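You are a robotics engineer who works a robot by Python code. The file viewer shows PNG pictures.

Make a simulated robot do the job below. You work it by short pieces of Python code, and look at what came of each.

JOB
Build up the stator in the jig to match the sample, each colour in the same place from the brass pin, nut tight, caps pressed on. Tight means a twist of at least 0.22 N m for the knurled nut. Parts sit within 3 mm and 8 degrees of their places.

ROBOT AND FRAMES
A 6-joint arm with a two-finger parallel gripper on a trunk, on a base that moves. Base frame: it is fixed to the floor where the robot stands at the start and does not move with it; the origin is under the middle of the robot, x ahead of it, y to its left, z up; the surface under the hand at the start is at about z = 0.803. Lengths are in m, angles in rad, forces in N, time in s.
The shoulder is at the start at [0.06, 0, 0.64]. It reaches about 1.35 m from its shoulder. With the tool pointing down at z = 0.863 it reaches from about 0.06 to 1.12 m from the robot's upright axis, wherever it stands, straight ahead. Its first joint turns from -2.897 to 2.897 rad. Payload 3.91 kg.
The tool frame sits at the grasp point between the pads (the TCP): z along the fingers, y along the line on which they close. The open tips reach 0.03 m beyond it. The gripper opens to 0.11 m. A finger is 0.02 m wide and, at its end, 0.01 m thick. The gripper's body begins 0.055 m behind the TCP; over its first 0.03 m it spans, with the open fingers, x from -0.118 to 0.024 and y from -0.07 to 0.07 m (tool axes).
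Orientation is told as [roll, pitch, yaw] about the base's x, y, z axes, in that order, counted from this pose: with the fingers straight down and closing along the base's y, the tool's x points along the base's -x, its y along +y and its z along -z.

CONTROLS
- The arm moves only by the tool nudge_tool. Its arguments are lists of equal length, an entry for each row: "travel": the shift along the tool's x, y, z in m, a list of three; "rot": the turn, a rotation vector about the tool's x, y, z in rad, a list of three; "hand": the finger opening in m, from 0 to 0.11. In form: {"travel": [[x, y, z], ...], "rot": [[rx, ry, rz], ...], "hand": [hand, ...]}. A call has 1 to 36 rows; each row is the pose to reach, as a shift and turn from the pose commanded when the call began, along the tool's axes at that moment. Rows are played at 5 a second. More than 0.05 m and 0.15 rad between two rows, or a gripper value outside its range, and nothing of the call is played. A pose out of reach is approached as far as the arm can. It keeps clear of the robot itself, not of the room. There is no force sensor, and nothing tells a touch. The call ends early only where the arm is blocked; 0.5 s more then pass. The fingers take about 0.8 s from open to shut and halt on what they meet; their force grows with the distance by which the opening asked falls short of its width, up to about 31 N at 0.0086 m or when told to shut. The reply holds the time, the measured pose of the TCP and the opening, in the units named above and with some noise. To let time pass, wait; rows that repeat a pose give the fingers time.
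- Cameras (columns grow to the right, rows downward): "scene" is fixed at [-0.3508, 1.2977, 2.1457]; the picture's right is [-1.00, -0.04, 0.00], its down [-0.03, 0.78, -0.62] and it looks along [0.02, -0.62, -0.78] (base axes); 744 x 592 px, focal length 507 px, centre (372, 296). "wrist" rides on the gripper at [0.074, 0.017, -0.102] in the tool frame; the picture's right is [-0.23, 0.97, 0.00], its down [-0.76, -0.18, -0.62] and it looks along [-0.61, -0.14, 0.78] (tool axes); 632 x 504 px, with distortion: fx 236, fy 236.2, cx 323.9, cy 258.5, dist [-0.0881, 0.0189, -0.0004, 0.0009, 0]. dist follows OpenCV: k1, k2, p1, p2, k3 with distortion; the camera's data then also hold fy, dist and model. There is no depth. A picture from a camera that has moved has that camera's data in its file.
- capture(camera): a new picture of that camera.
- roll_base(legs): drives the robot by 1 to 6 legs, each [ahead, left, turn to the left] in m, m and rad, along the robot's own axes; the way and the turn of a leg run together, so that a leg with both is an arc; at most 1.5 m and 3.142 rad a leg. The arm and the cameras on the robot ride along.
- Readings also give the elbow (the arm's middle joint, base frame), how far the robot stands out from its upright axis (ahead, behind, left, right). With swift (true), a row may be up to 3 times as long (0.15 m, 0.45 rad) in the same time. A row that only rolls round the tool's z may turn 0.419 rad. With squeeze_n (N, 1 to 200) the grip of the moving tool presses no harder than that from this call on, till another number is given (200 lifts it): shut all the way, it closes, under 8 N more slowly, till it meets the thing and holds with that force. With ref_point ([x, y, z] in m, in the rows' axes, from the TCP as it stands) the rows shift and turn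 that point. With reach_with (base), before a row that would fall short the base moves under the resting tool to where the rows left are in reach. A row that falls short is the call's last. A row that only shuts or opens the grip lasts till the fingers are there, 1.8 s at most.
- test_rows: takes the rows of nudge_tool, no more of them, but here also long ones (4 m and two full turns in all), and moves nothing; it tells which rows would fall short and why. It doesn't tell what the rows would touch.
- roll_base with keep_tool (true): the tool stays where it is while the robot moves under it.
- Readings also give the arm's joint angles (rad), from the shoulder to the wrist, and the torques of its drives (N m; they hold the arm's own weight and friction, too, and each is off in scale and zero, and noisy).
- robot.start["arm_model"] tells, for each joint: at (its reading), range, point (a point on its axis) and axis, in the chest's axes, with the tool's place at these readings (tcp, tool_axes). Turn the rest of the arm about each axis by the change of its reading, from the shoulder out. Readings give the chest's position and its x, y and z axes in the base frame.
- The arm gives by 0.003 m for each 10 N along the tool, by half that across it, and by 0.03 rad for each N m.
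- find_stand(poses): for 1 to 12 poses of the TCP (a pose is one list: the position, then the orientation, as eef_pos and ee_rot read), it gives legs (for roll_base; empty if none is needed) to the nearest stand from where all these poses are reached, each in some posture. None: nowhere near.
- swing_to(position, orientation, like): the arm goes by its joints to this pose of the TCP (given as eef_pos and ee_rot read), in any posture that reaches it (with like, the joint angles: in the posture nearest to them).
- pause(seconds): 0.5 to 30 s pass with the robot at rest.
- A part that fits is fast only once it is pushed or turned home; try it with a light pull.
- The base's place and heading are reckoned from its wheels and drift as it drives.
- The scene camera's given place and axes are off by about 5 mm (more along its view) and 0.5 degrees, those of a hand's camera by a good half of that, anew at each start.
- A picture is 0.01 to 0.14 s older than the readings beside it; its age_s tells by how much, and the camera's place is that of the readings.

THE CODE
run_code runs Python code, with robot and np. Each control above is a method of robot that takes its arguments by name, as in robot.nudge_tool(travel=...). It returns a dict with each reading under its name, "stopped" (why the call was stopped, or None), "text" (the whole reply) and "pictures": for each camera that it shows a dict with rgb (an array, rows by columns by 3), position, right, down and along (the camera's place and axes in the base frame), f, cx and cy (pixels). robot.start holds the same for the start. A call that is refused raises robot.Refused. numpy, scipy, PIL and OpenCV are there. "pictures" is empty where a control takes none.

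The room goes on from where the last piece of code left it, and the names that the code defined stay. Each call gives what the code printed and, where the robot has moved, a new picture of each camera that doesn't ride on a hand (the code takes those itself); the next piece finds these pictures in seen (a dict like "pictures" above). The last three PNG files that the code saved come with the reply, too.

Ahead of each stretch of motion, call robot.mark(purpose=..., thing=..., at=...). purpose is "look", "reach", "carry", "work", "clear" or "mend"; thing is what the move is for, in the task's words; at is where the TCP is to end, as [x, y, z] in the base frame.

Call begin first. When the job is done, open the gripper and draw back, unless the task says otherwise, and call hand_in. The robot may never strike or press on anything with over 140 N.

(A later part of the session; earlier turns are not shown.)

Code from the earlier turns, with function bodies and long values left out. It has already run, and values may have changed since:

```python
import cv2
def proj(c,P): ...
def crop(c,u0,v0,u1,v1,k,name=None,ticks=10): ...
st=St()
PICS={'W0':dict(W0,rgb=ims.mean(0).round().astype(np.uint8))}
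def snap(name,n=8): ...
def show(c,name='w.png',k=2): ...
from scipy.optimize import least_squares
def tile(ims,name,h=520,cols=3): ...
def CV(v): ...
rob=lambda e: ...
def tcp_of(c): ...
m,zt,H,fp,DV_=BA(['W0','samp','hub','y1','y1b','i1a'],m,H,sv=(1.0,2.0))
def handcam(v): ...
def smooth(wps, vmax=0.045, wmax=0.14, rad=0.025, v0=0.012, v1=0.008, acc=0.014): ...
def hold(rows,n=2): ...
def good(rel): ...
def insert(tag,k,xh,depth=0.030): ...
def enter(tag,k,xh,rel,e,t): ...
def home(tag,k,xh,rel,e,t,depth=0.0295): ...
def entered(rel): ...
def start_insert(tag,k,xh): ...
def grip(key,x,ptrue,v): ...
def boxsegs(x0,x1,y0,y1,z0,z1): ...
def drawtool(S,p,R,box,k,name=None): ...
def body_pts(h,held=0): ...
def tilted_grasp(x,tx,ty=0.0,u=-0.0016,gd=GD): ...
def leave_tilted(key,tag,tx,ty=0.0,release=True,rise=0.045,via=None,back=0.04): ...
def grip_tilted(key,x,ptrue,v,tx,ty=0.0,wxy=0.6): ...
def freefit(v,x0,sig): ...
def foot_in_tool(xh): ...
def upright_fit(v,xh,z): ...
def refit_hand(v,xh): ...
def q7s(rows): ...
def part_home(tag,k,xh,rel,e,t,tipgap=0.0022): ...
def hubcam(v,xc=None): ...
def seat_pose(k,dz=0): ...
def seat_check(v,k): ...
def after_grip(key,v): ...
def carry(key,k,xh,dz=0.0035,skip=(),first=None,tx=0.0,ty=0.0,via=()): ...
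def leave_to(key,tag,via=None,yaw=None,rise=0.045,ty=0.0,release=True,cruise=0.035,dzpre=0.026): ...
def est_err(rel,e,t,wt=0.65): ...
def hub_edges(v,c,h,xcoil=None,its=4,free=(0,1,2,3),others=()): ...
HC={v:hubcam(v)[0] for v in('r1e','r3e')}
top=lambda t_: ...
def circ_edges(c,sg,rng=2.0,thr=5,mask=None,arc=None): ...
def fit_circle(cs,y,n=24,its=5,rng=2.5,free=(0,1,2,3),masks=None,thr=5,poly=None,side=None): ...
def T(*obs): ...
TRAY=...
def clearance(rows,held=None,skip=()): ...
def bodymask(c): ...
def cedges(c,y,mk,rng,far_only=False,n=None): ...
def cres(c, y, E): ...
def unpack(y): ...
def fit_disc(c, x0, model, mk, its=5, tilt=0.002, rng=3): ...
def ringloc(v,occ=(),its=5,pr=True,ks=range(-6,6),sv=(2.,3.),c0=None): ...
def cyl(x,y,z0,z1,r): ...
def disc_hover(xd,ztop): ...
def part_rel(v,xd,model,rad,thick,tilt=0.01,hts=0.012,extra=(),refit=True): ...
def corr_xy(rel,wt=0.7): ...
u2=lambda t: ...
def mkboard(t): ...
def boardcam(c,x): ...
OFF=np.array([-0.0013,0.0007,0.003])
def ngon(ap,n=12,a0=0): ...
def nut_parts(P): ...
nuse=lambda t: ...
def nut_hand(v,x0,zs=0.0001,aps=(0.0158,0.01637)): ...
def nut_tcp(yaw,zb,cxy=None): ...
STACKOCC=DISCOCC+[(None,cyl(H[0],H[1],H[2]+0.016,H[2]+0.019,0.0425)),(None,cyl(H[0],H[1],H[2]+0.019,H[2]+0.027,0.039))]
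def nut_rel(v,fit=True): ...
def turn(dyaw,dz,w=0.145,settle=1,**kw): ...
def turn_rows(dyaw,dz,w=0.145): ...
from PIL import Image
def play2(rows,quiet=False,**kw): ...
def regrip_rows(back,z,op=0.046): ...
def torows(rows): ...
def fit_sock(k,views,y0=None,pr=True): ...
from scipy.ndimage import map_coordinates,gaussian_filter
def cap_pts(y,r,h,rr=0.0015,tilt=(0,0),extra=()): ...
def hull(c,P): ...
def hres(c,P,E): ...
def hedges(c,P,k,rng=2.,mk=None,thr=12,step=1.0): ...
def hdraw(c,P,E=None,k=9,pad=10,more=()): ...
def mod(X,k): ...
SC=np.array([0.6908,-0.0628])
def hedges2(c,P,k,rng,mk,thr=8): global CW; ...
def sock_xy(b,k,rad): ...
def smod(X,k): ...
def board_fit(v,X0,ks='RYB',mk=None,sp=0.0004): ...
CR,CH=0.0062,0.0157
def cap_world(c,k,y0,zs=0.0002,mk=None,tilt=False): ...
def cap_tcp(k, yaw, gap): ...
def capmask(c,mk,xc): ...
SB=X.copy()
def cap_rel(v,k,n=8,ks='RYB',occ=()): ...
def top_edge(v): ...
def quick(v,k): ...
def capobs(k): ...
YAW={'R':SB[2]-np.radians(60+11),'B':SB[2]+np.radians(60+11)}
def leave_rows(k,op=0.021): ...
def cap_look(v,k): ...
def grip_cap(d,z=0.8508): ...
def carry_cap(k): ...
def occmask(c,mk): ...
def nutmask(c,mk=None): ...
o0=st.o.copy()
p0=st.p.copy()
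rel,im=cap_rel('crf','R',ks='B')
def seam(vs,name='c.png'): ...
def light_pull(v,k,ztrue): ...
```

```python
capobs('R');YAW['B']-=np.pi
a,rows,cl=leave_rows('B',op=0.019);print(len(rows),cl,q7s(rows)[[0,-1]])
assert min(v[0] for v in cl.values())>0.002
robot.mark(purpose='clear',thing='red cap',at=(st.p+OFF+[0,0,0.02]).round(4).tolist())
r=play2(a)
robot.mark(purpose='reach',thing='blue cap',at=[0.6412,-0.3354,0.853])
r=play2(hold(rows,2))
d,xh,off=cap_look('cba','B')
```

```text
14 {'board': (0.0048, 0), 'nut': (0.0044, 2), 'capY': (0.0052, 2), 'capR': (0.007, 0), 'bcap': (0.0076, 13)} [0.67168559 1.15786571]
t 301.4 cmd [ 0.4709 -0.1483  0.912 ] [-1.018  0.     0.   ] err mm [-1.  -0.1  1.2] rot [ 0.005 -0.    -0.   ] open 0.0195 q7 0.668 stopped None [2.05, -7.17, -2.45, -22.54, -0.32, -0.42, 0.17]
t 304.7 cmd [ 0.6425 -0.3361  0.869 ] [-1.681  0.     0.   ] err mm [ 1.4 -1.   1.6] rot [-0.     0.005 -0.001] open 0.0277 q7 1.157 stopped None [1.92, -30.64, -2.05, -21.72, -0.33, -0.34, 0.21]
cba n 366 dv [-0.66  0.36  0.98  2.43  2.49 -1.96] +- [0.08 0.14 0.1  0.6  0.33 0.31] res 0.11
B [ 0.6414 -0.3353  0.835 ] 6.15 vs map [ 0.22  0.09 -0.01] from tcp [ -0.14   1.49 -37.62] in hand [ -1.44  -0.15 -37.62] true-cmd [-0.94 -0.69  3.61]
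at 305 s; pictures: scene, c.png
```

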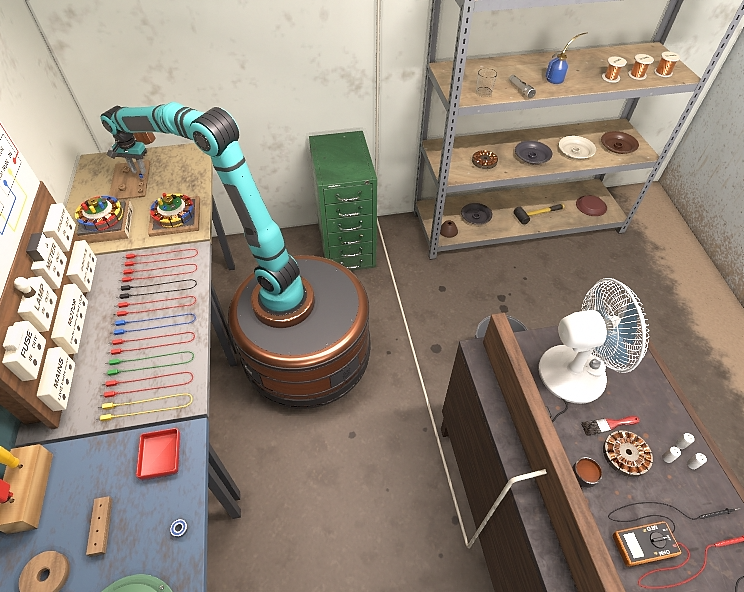

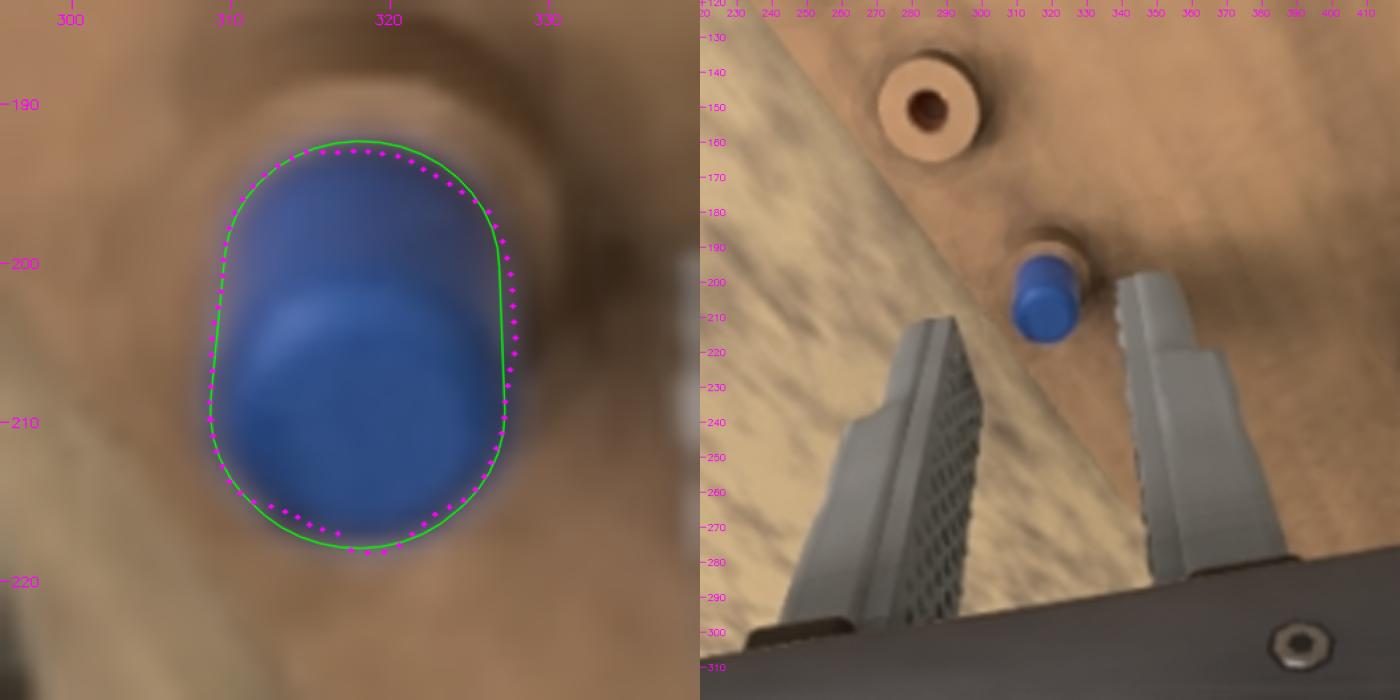

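```python
r=grip_cap(d*0.55,z=0.8505)
d,xh,off=cap_look('cbb','B')
```

```text
t 306.5 cmd [ 0.6425 -0.3356  0.8505] [-1.681  0.     0.   ] err mm [ 0.2 -0.1  2.6] rot [ 0.002 -0.003  0.   ] open 0.0114 q7 1.154 stopped None [2.37, -31.4, -2.45, -21.83, -0.3, -0.31, 0.19]
cbb n 295 dv [-0.92  2.06 -0.27  2.62  1.02 -0.59] +- [0.09 0.17 0.22 0.81 0.75 0.43] res 0.102
B [ 0.6412 -0.3354  0.835 ] 6.36 vs map [ 0.01 -0.04  0.01] from tcp [ -0.03  -0.37 -18.98] in hand [  0.42  -0.05 -18.98] true-cmd [-1.21  0.54  3.49]
at 307 s; pictures: scene, c.png
```

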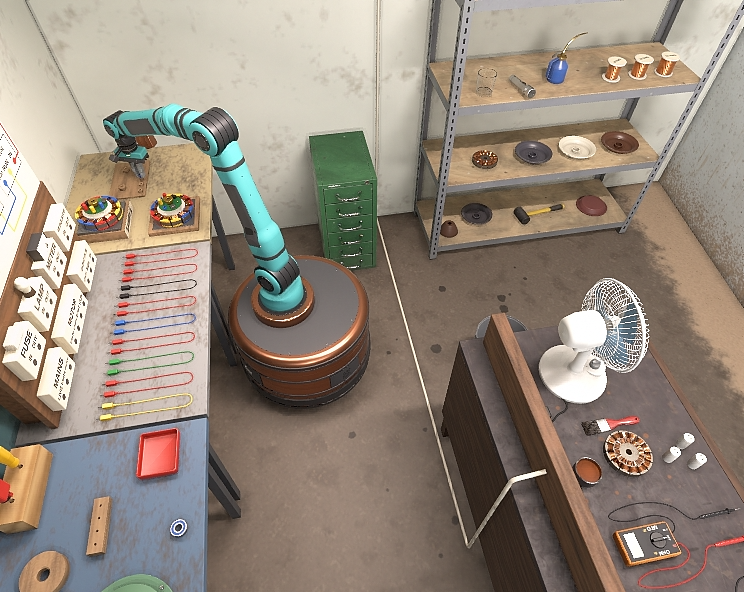

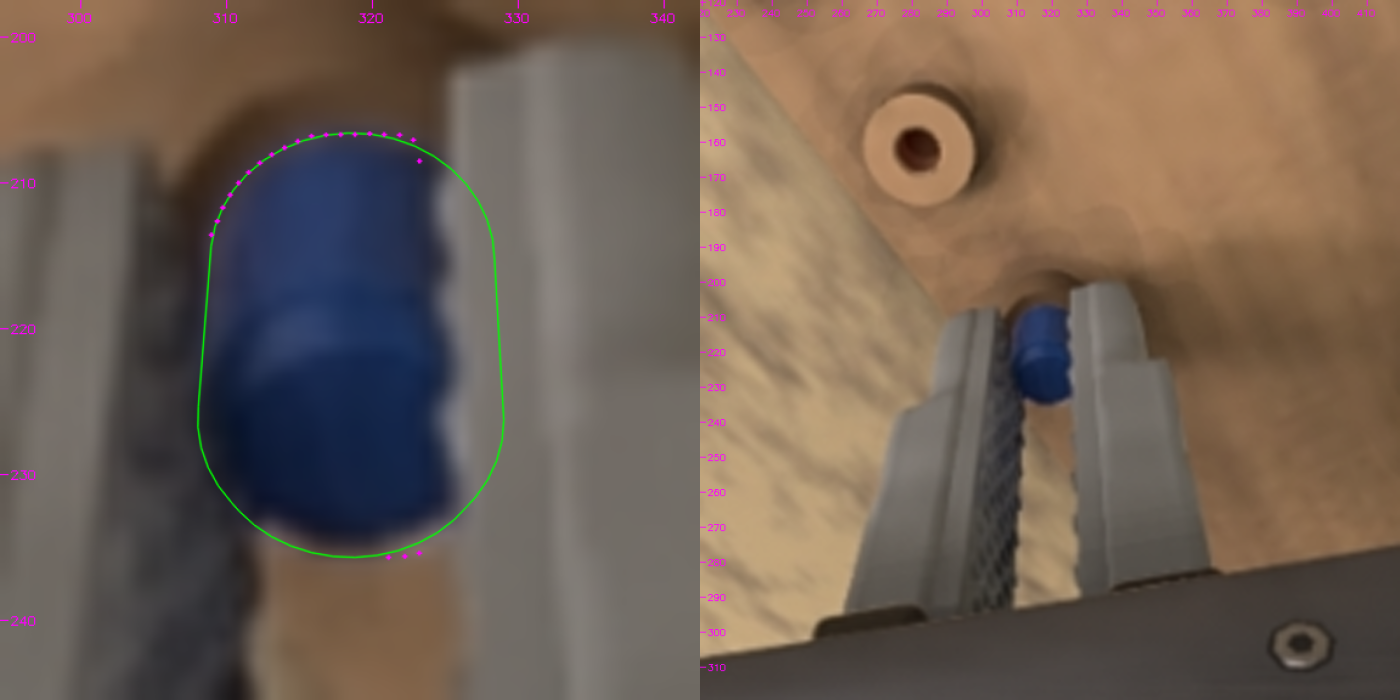

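```python
xc=np.array([0.0003,0.0001,-0.0190]);TRAY.pop('bcap',None)
def carry_cap(k):
    yw=YAW[k];ph=cap_tcp(k,yw,0.0115)
    rows=smooth([(st.p+[0,0,0.013],yw,0.0)],v0=0.003,v1=0.012,vmax=0.012)
    _p=st.p;st.p=rows[-1][0]
    rows+=smooth([(np.r_[st.p[:2],0.94],yw,0.0),(np.r_[ph[:2],0.958],yw,0.0)],v0=0.014,v1=0.005,vmax=0.036,rad=0.03);st.p=_p
    rows[-1]=(np.r_[ph[:2],0.955],rows[-1][1],0.0)
    rows+=[(np.r_[ph[:2],ph[2]+z],rows[-1][1],0.0) for z in(0.023,0.014,0.007,0.0025,0)]
    return rows,clearance(rows,held=(0.0065,0.042,0.012),skip=('stud',))
rows,cl=carry_cap('B');print(len(rows),cl)
assert min(v[0] for v in cl.values())>0.002
robot.mark(purpose='carry',thing='blue cap',at=(cap_tcp('B',YAW['B'],0)+OFF).round(4).tolist())
r=play2(hold(rows,2))
rel,im=cap_rel('cbc','B',ks='B')
tile([crop(HC['cbc'],220,110,420,310,5),im],'c.png',h=900,cols=2)
```

```text
20 {'nut': (0.0048, 19), 'capY': (0.0069, 19), 'board': (0.0045, 19)}
t 311.0 cmd [ 0.4589 -0.0938  0.9247] [-1.681  0.     0.   ] err mm [-0.8  0.8  2.3] rot [ 0.002 -0.003  0.   ] open 0.0114 q7 1.45 stopped None [2.22, -4.56, -2.08, -22.29, -0.31, -0.31, 0.19]
cbc ring dv [-0.04  0.46  0.34 -0.13 -0.77  0.58] 824 0.35
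cbc board centre-H [-0.62 -0.09] angle 12.66 {'B': 27}
  cap underside from socket top [-0.55  0.39 10.95] (map [-0.62  0.14 10.95] ) true-cmd [-2.07  0.78  2.45] [2.22, -4.56, -2.08, -22.29, -0.31, -0.31, 0.19]
at 311 s; pictures: scene, c.png
```

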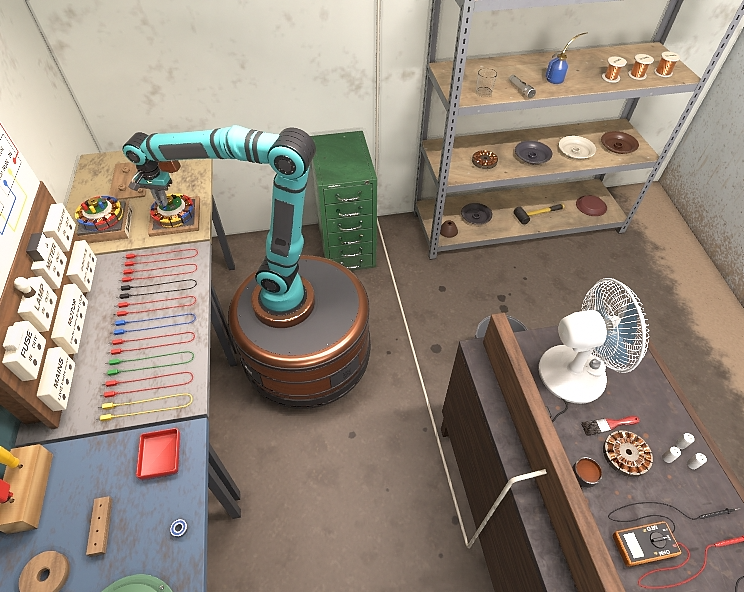

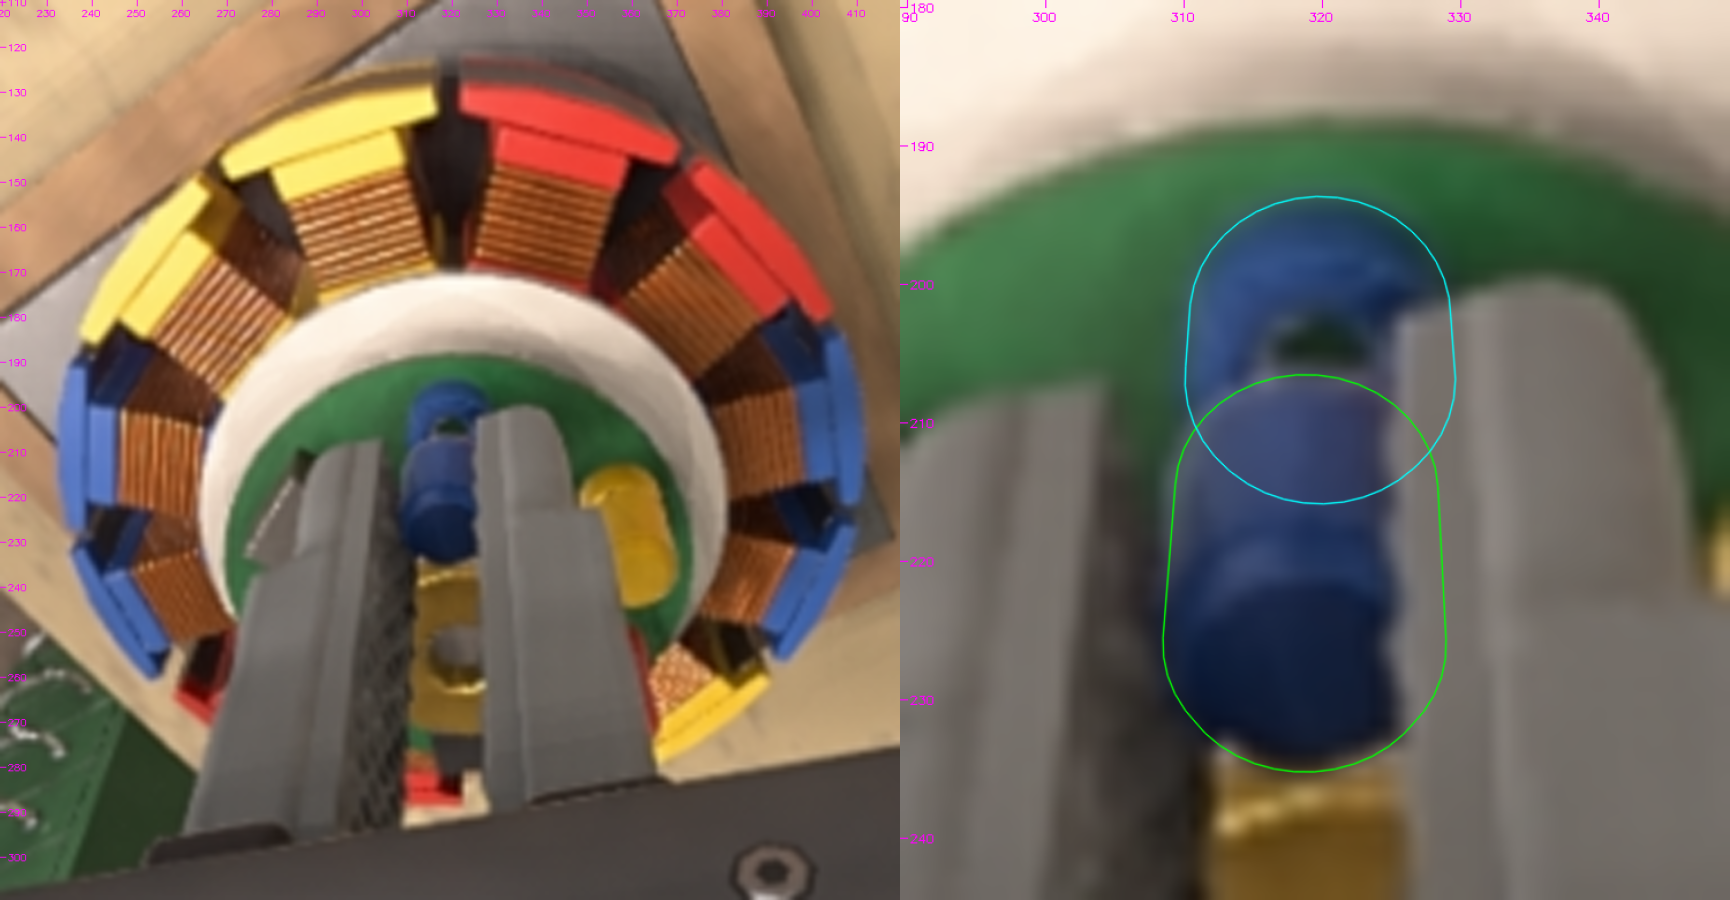

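```python
p0=st.p.copy();o0=st.o.copy()
r=play2([(p0+np.array([0.2,-0.2,z])*1e-3,o0,0.0) for z in [-1.5,-3.2,-5,-6.5,-8,-9,-9]])
rel,im=cap_rel('cbd','B',ks='');Image.fromarray(im).save('c.png')
```

```text
t 313.0 cmd [ 0.4591 -0.094   0.9157] [-1.681  0.     0.   ] err mm [-1.6  0.7  2.7] rot [ 0.002 -0.003  0.   ] open 0.0114 q7 1.449 stopped None [2.72, -4.22, -2.26, -21.72, -0.27, -0.38, 0.14]
cbd ring dv [-1.18  0.59 -0.34 -0.46 -1.51  1.02] 855 0.38
  cap underside from socket top [ 0.16 -0.38  3.01] (map [ 0.16 -0.38  3.01] ) true-cmd [-1.46  0.53  3.51] [2.72, -4.22, -2.26, -21.72, -0.27, -0.38, 0.14]
at 313 s; pictures: scene, c.png
```

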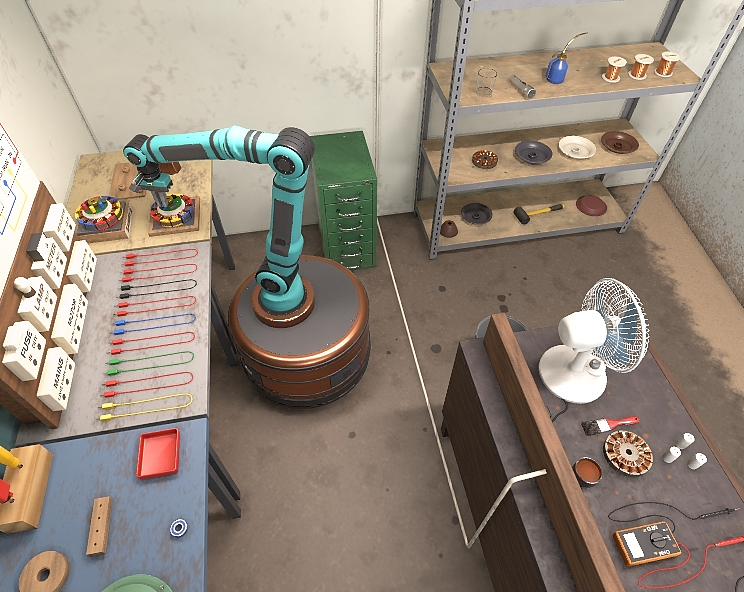

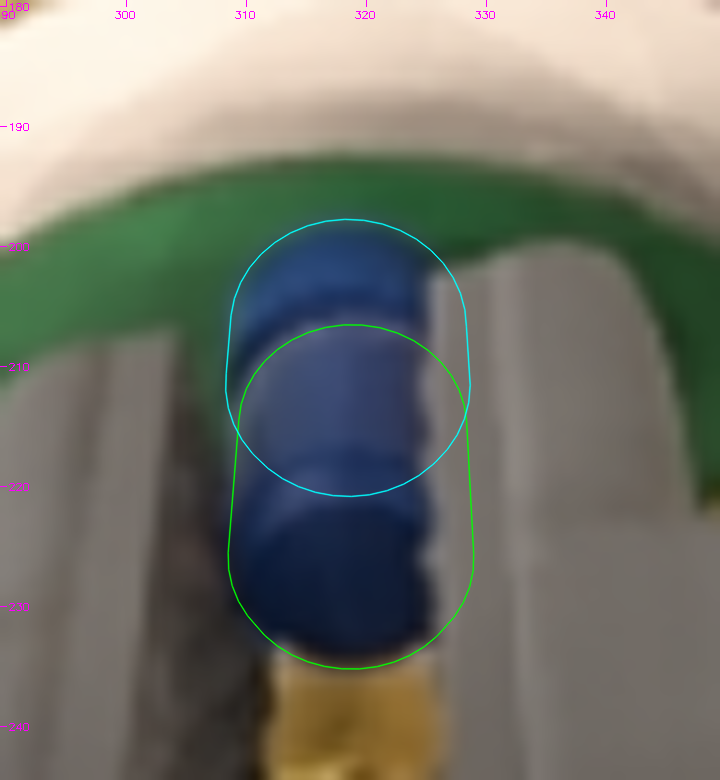

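```python
robot.mark(purpose='work',thing='blue cap',at=(cap_tcp('B',YAW['B'],0)+OFF).round(4).tolist())
p0=st.p.copy()
r=play2([(p0+np.array([0,0.1,d])*1e-3,o0,0.0) for d in [-2,-4,-6,-8,-9.8,-9.8]])
rel,im=cap_rel('cbe','B',ks='');seam(['cbd','cbe'])
```

```text
t 314.3 cmd [ 0.4591 -0.0939  0.9059] [-1.681  0.     0.   ] err mm [-2.   1.1  8.2] rot [ 0.004 -0.003  0.   ] open 0.0114 q7 1.447 stopped None [3.16, 4.64, -2.61, -12.58, -1.05, -1.11, 0.22]
cbe ring dv [-1.49  0.82 -0.88  0.01 -1.06  0.76] 861 0.41
  cap underside from socket top [-0.09 -0.26 -1.05] (map [-0.09 -0.26 -1.05] ) true-cmd [-1.75  0.44  9.25] [3.16, 4.64, -2.61, -12.58, -1.05, -1.11, 0.22]
at 314 s; pictures: scene, c.png
```

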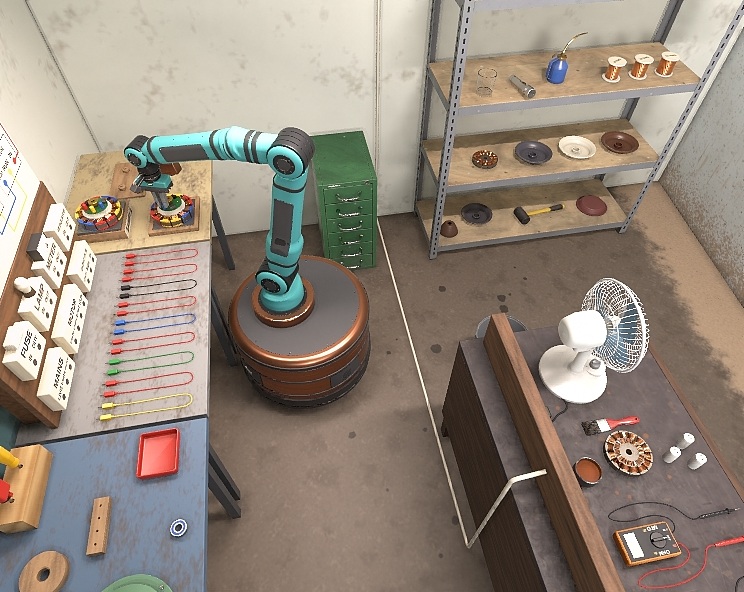

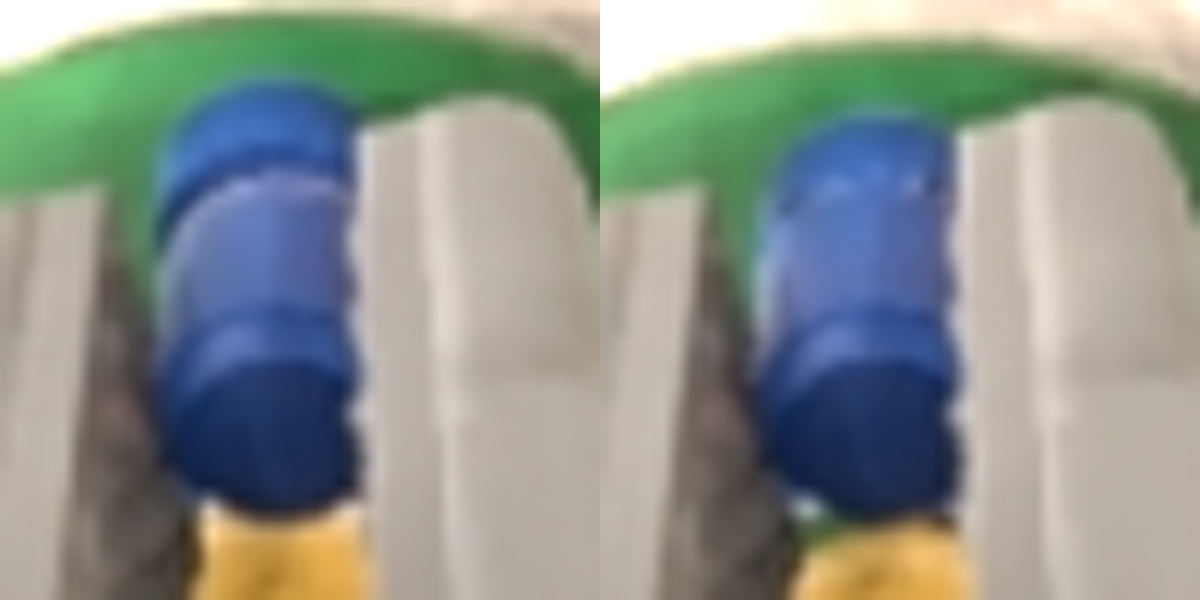

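```python
rel,t=light_pull('cbf','B',tcp_of(HC['cbe'])[0][2]+0.0002);seam(['cbd','cbe','cbf'])
```

```text
cbf cmd z 0.913 rel [-0.08 -0.27 -1.  ] true-cmd [-1.63  0.43  2.16] [4.01, -4.18, -2.3, -22.52, -0.97, -0.74, 0.15]
at 316 s; pictures: scene, c.png
```

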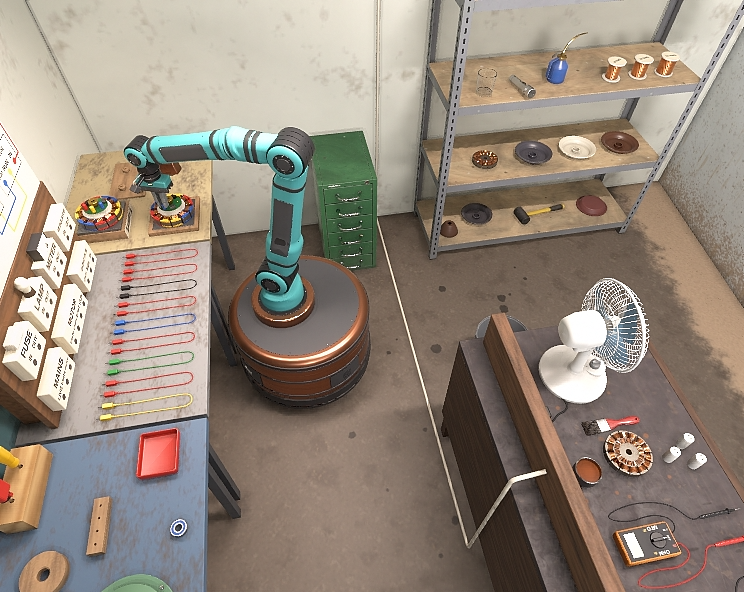

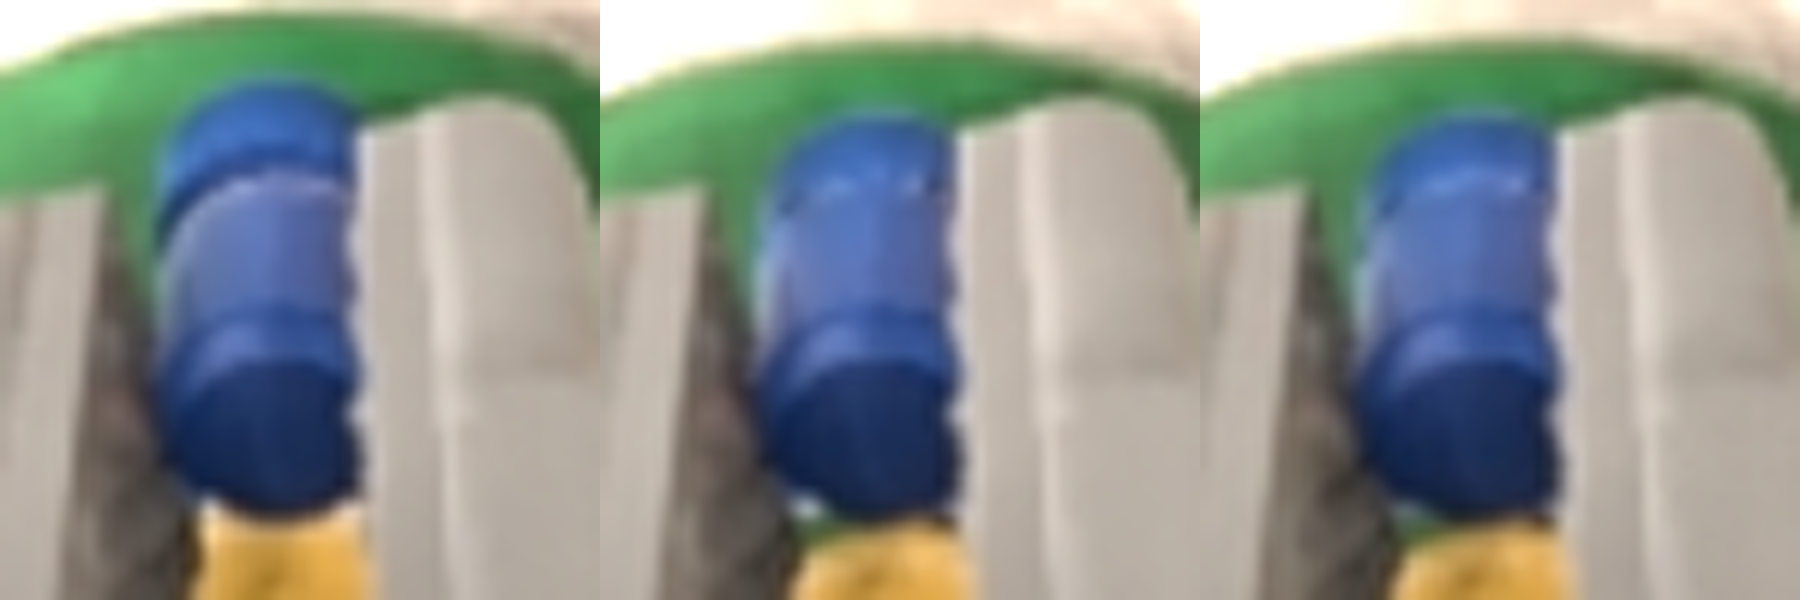

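```python
r=play2([(st.p+[0,0,0.0006],o0,0.0)]*2,quiet=True);rel,t=quick('cbg','B');seam(['cbd','cbe','cbg'])
```

```text
cbg cmd z 0.9136 rel [-0.06 -0.25 -1.06] true-cmd [-1.68  0.5   1.49] [2.6, -5.79, -2.28, -23.48, -0.6, -0.42, 0.16]
at 316 s; pictures: scene, c.png
```

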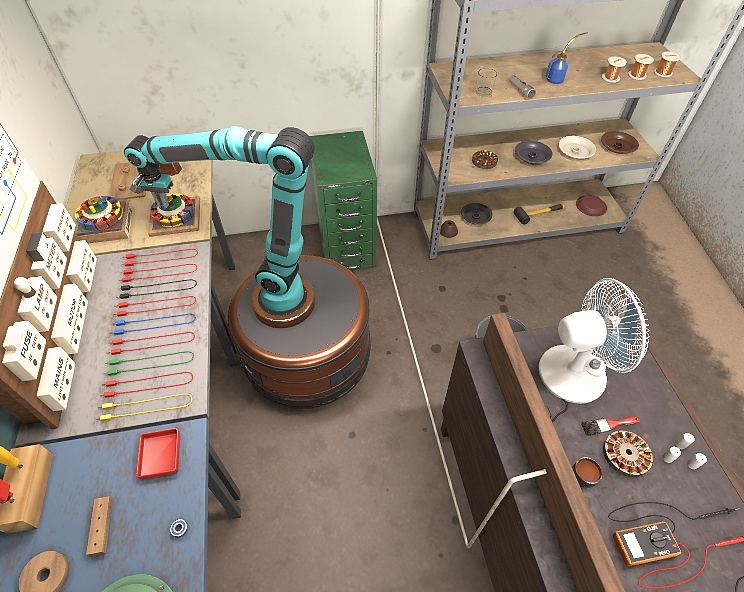

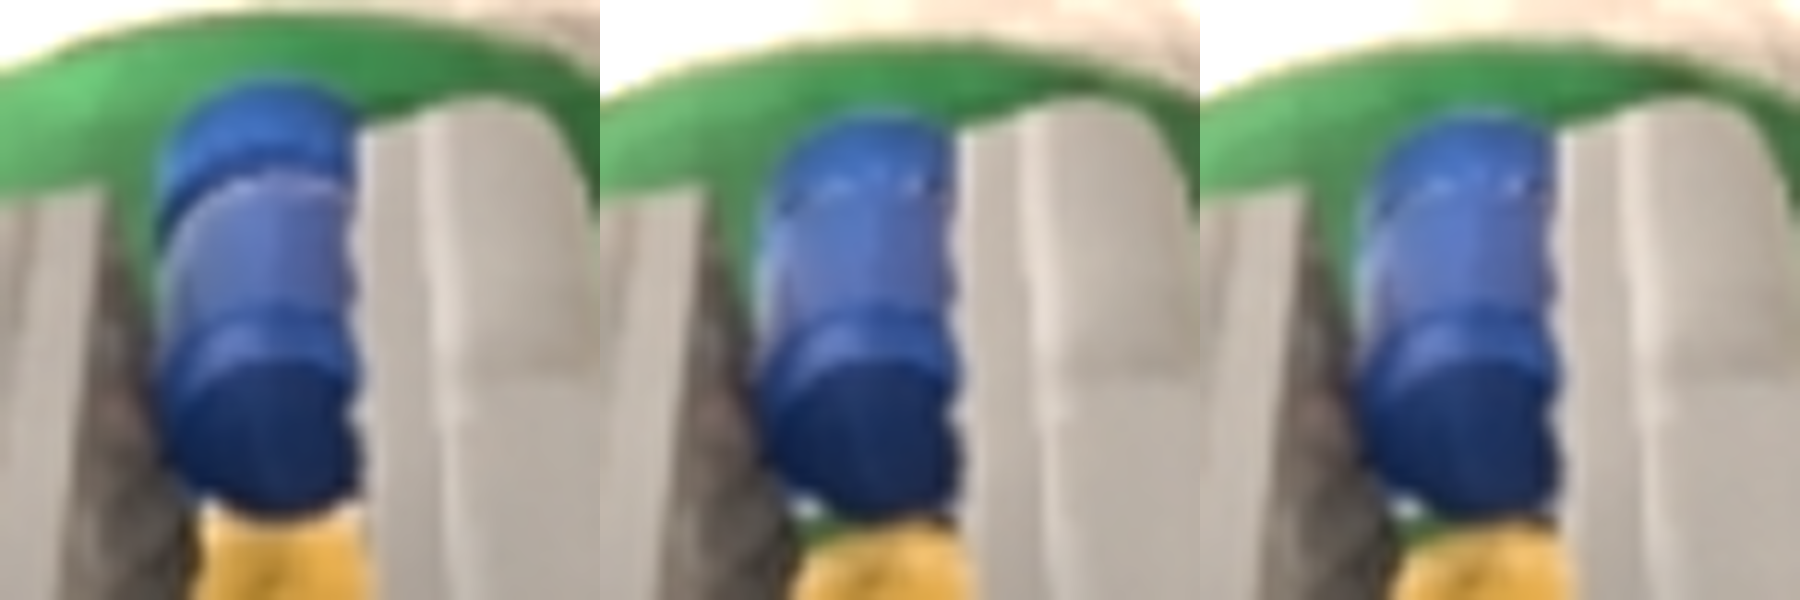

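```python
capobs('B')
pc=st.p+[0,0,-0.0008];o=st.o.copy();op=0.019;pe=np.array([0.385,-0.15,1.02])
robot.mark(purpose='clear',thing='blue cap',at=(pe+OFF).round(3).tolist())
r=play2([(pc,o,0.0),(pc,o,op)])
r0=[(pc+[0,0,z],o,op) for z in(0.004,0.011,0.021)];st.p=r0[-1][0]
rows=r0+smooth([(pc+[0,0,0.05],o[0],0.03),(pe,o[0],0.08)],v0=0.012,v1=0.006,vmax=0.03,rad=0.02);st.p=pc
cl=clearance(rows,skip=('stud',));print(len(rows),cl)
assert min(v[0] for v in cl.values())>0.002
r=play2(hold(rows,2))
snap('fin',12);c,E=ringloc('fin',STACKOCC);HC['fin']=c
show(c,'w.png',2)
# side by side with the sample, both warped to a top view with the pin at the left
def topview(c,cen,z,pina,R=0.088,n=900):
    g=(np.arange(n)-n/2+0.5)*2*R/n;U,V=np.meshgrid(g,-g);a=pina-np.pi
    P=np.stack([cen[0]+U*np.cos(a)-V*np.sin(a),cen[1]+U*np.sin(a)+V*np.cos(a),0*U+z],-1);uv=proj(c,P).astype(np.float32)
    return cv2.remap(c['rgb'],uv[...,0],uv[...,1],cv2.INTER_CUBIC)
Image.fromarray(np.hstack([topview(c,H[:2],0.868,np.radians(192.6)),topview(CV('samp'),SC,0.9014,np.radians(102.3+180))])).save('c.png')
```

```text
t 316.8 cmd [ 0.4591 -0.0939  0.9128] [-1.681  0.     0.   ] err mm [-2.   0.9  1.5] rot [ 0.003 -0.003 -0.001] open 0.0195 q7 1.449 stopped None [1.87, -3.9, -2.18, -22.13, -0.36, -0.37, 0.22]
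9 {'board': (0.0056, 0), 'nut': (0.005, 0), 'capY': (0.0052, 0), 'capB': (0.0071, 2)}
t 319.3 cmd [ 0.385 -0.15   1.02 ] [-1.681  0.     0.   ] err mm [-1.3 -0.5  1.7] rot [0.003 0.001 0.001] open 0.0796 q7 1.246 stopped None [2.02, 1.39, -2.14, -22.83, -0.35, -0.22, 0.19]
fin ring dv [ 0.33  1.01 -0.87 -0.84 -0.75 -1.49] 1026 0.3
at 319 s; pictures: scene, w.png, c.png
```

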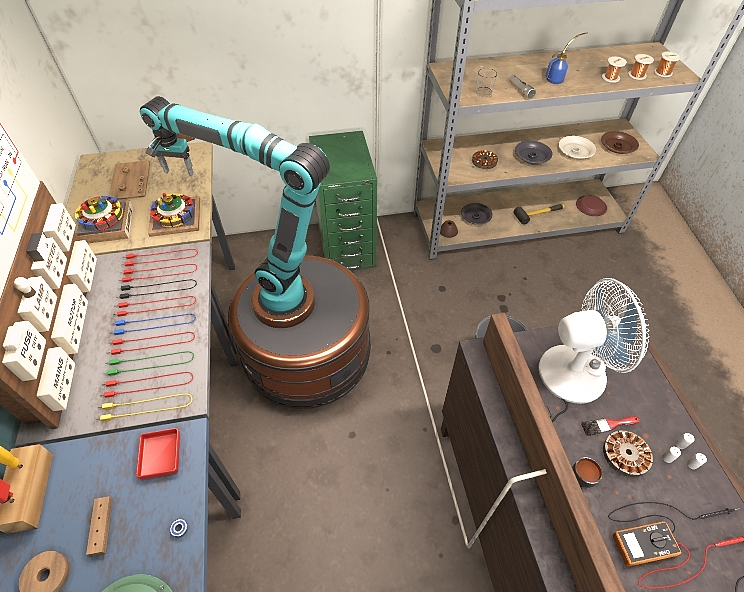

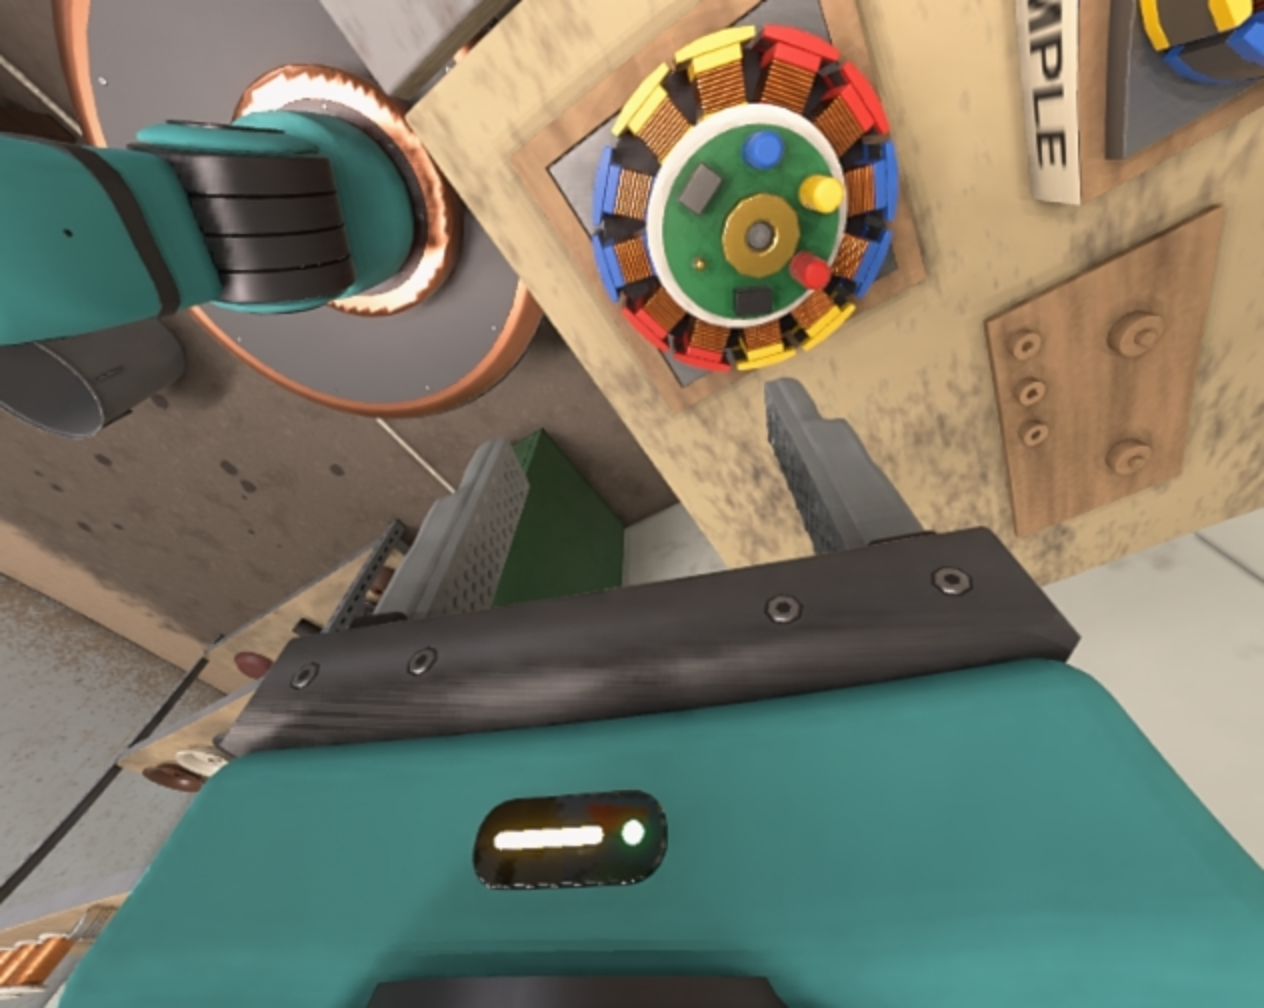

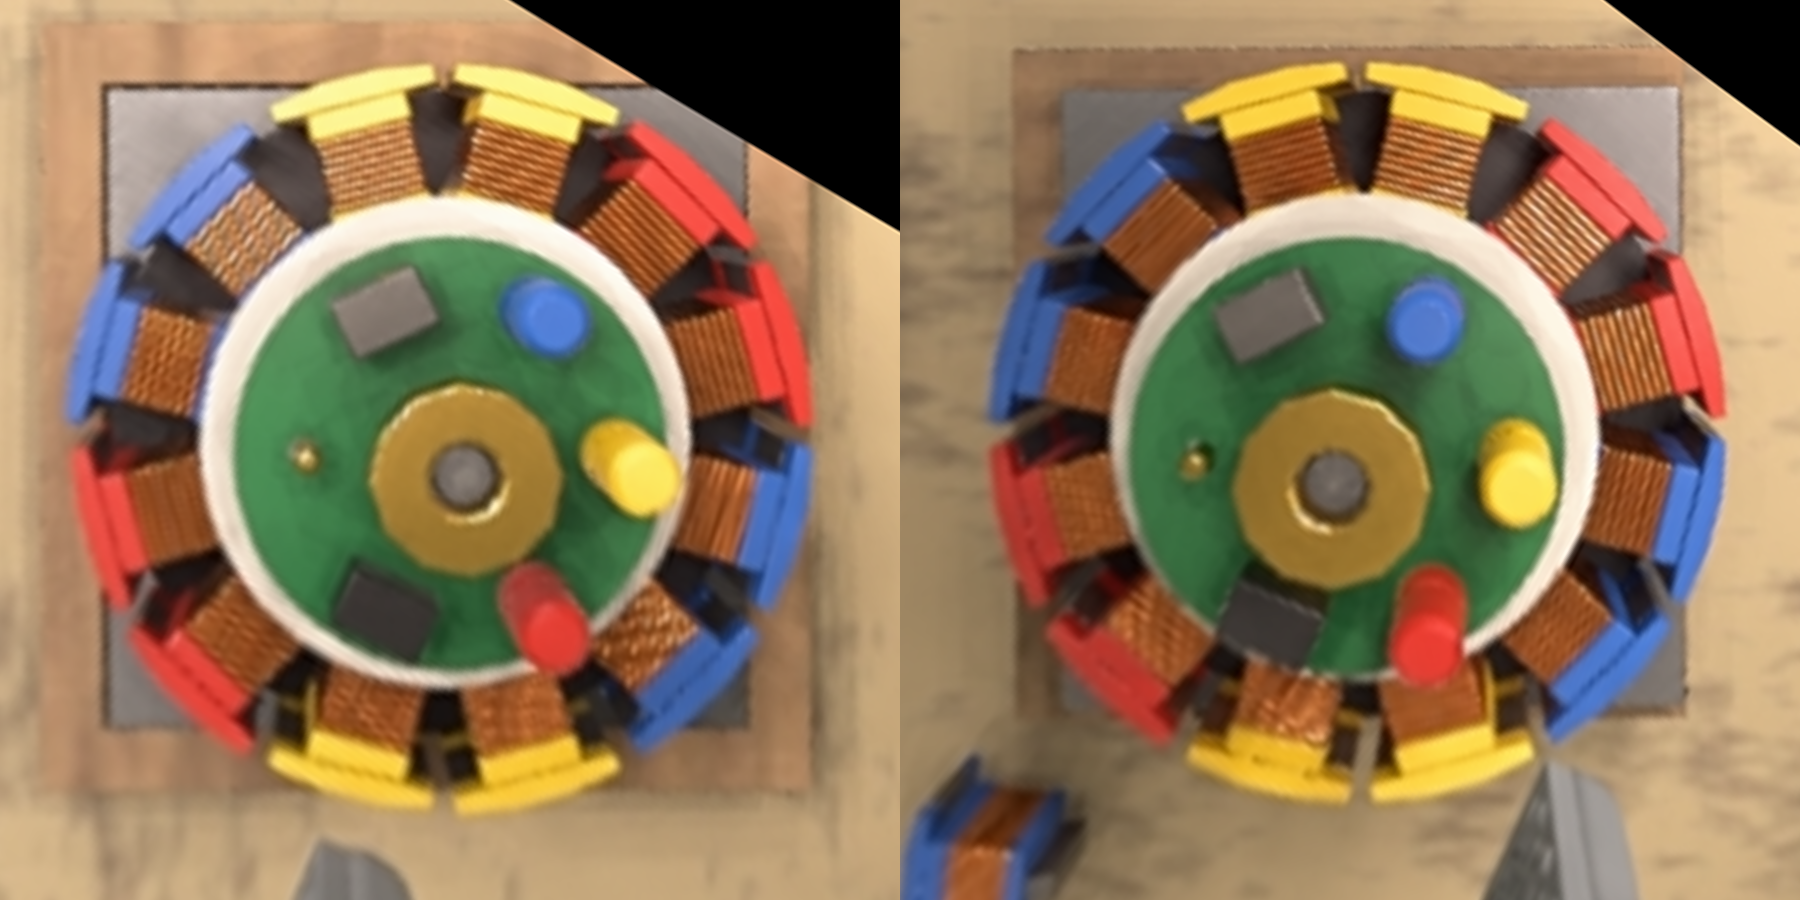

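```python
ims=[]
for v,ks in [('fin','RYB'),('crf','Y'),('cbg','Y')]:
    c=HC[v]
    for k in ks:
        s_=sock_xy(SB,k,SB[3]);z=0.897
        md=lambda z:np.vstack([cap_pts([s_[0],s_[1],z],CR,0.015),smod(SB,k)])
        for it in range(4):
            E=hedges2(c,md(z),k,1.5,bodymask(c));z+=1e-3*least_squares(lambda d:rob(hres(c,md(z+d[0]*1e-3),E)/0.3),[0.]).x[0]
        print(v,k,'cap top above socket top, mm',round((z-SB[4])*1e3,1));ims.append(hdraw(c,md(z),E,k=14))
def nut_angle(v):
    c=HC[v];best=[]
    img=gaussian_filter(c['rgbf'][...,0]-c['rgbf'][...,1],0.5);mk=bodymask(c)
    a=np.arange(0,2*np.pi,0.02);rr=np.arange(0.0140,0.0195,0.0001)
    P=np.stack([H[0]-0.0004+rr[None]*np.cos(a[:,None]),H[1]+rr[None]*np.sin(a[:,None]),np.full((len(a),len(rr)),0.8952)],-1);uv=proj(c,P)
    g=-np.gradient(map_coordinates(img,[uv[...,1],uv[...,0]],order=3),axis=1);re=rr[g.argmax(1)];d=c['position'][:2]-H[:2]
    ok=(g.max(1)>1.5)&(mk[uv[:,30,1].round().astype(int),uv[:,30,0].round().astype(int)]>0)
    A=np.c_[np.ones(len(a)),np.cos(a),np.sin(a),np.cos(2*a),np.sin(2*a),np.cos(12*a),np.sin(12*a)][ok]
    w=least_squares(lambda w:A@w-re[ok]*1e3,np.r_[16.5,np.zeros(6)],loss='soft_l1',f_scale=0.1).x
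    return round(float(np.degrees(np.arctan2(-w[6],-w[5])/12)%30),1),round(float(np.hypot(w[5],w[6])),2)
print('nut flats at tightening, deg',np.degrees((0.372+0.02+0.097)%(np.pi/6)).round(1),{v:nut_angle(v) for v in ['cyc','crc','fin']})
a=robot.start['pictures']['scene']['rgb'];b=robot.capture(camera='scene')['pictures']['scene']['rgb']
tile(ims,'c.png',h=380,cols=5)
Image.fromarray(np.hstack([cv2.resize(x[130:592,0:260],None,fx=3,fy=3,interpolation=cv2.INTER_CUBIC) for x in(a,b)])).save('w.png')
```

```text
fin R cap top above socket top, mm 14.3
fin Y cap top above socket top, mm 15.2
fin B cap top above socket top, mm 14.6
crf Y cap top above socket top, mm 14.9
cbg Y cap top above socket top, mm 15.5
nut flats at tightening, deg 28.0 {'cyc': (29.9, 0.2), 'crc': (0.6, 0.22), 'fin': (0.4, 0.17)}
at 319 s; pictures: c.png, w.png
```

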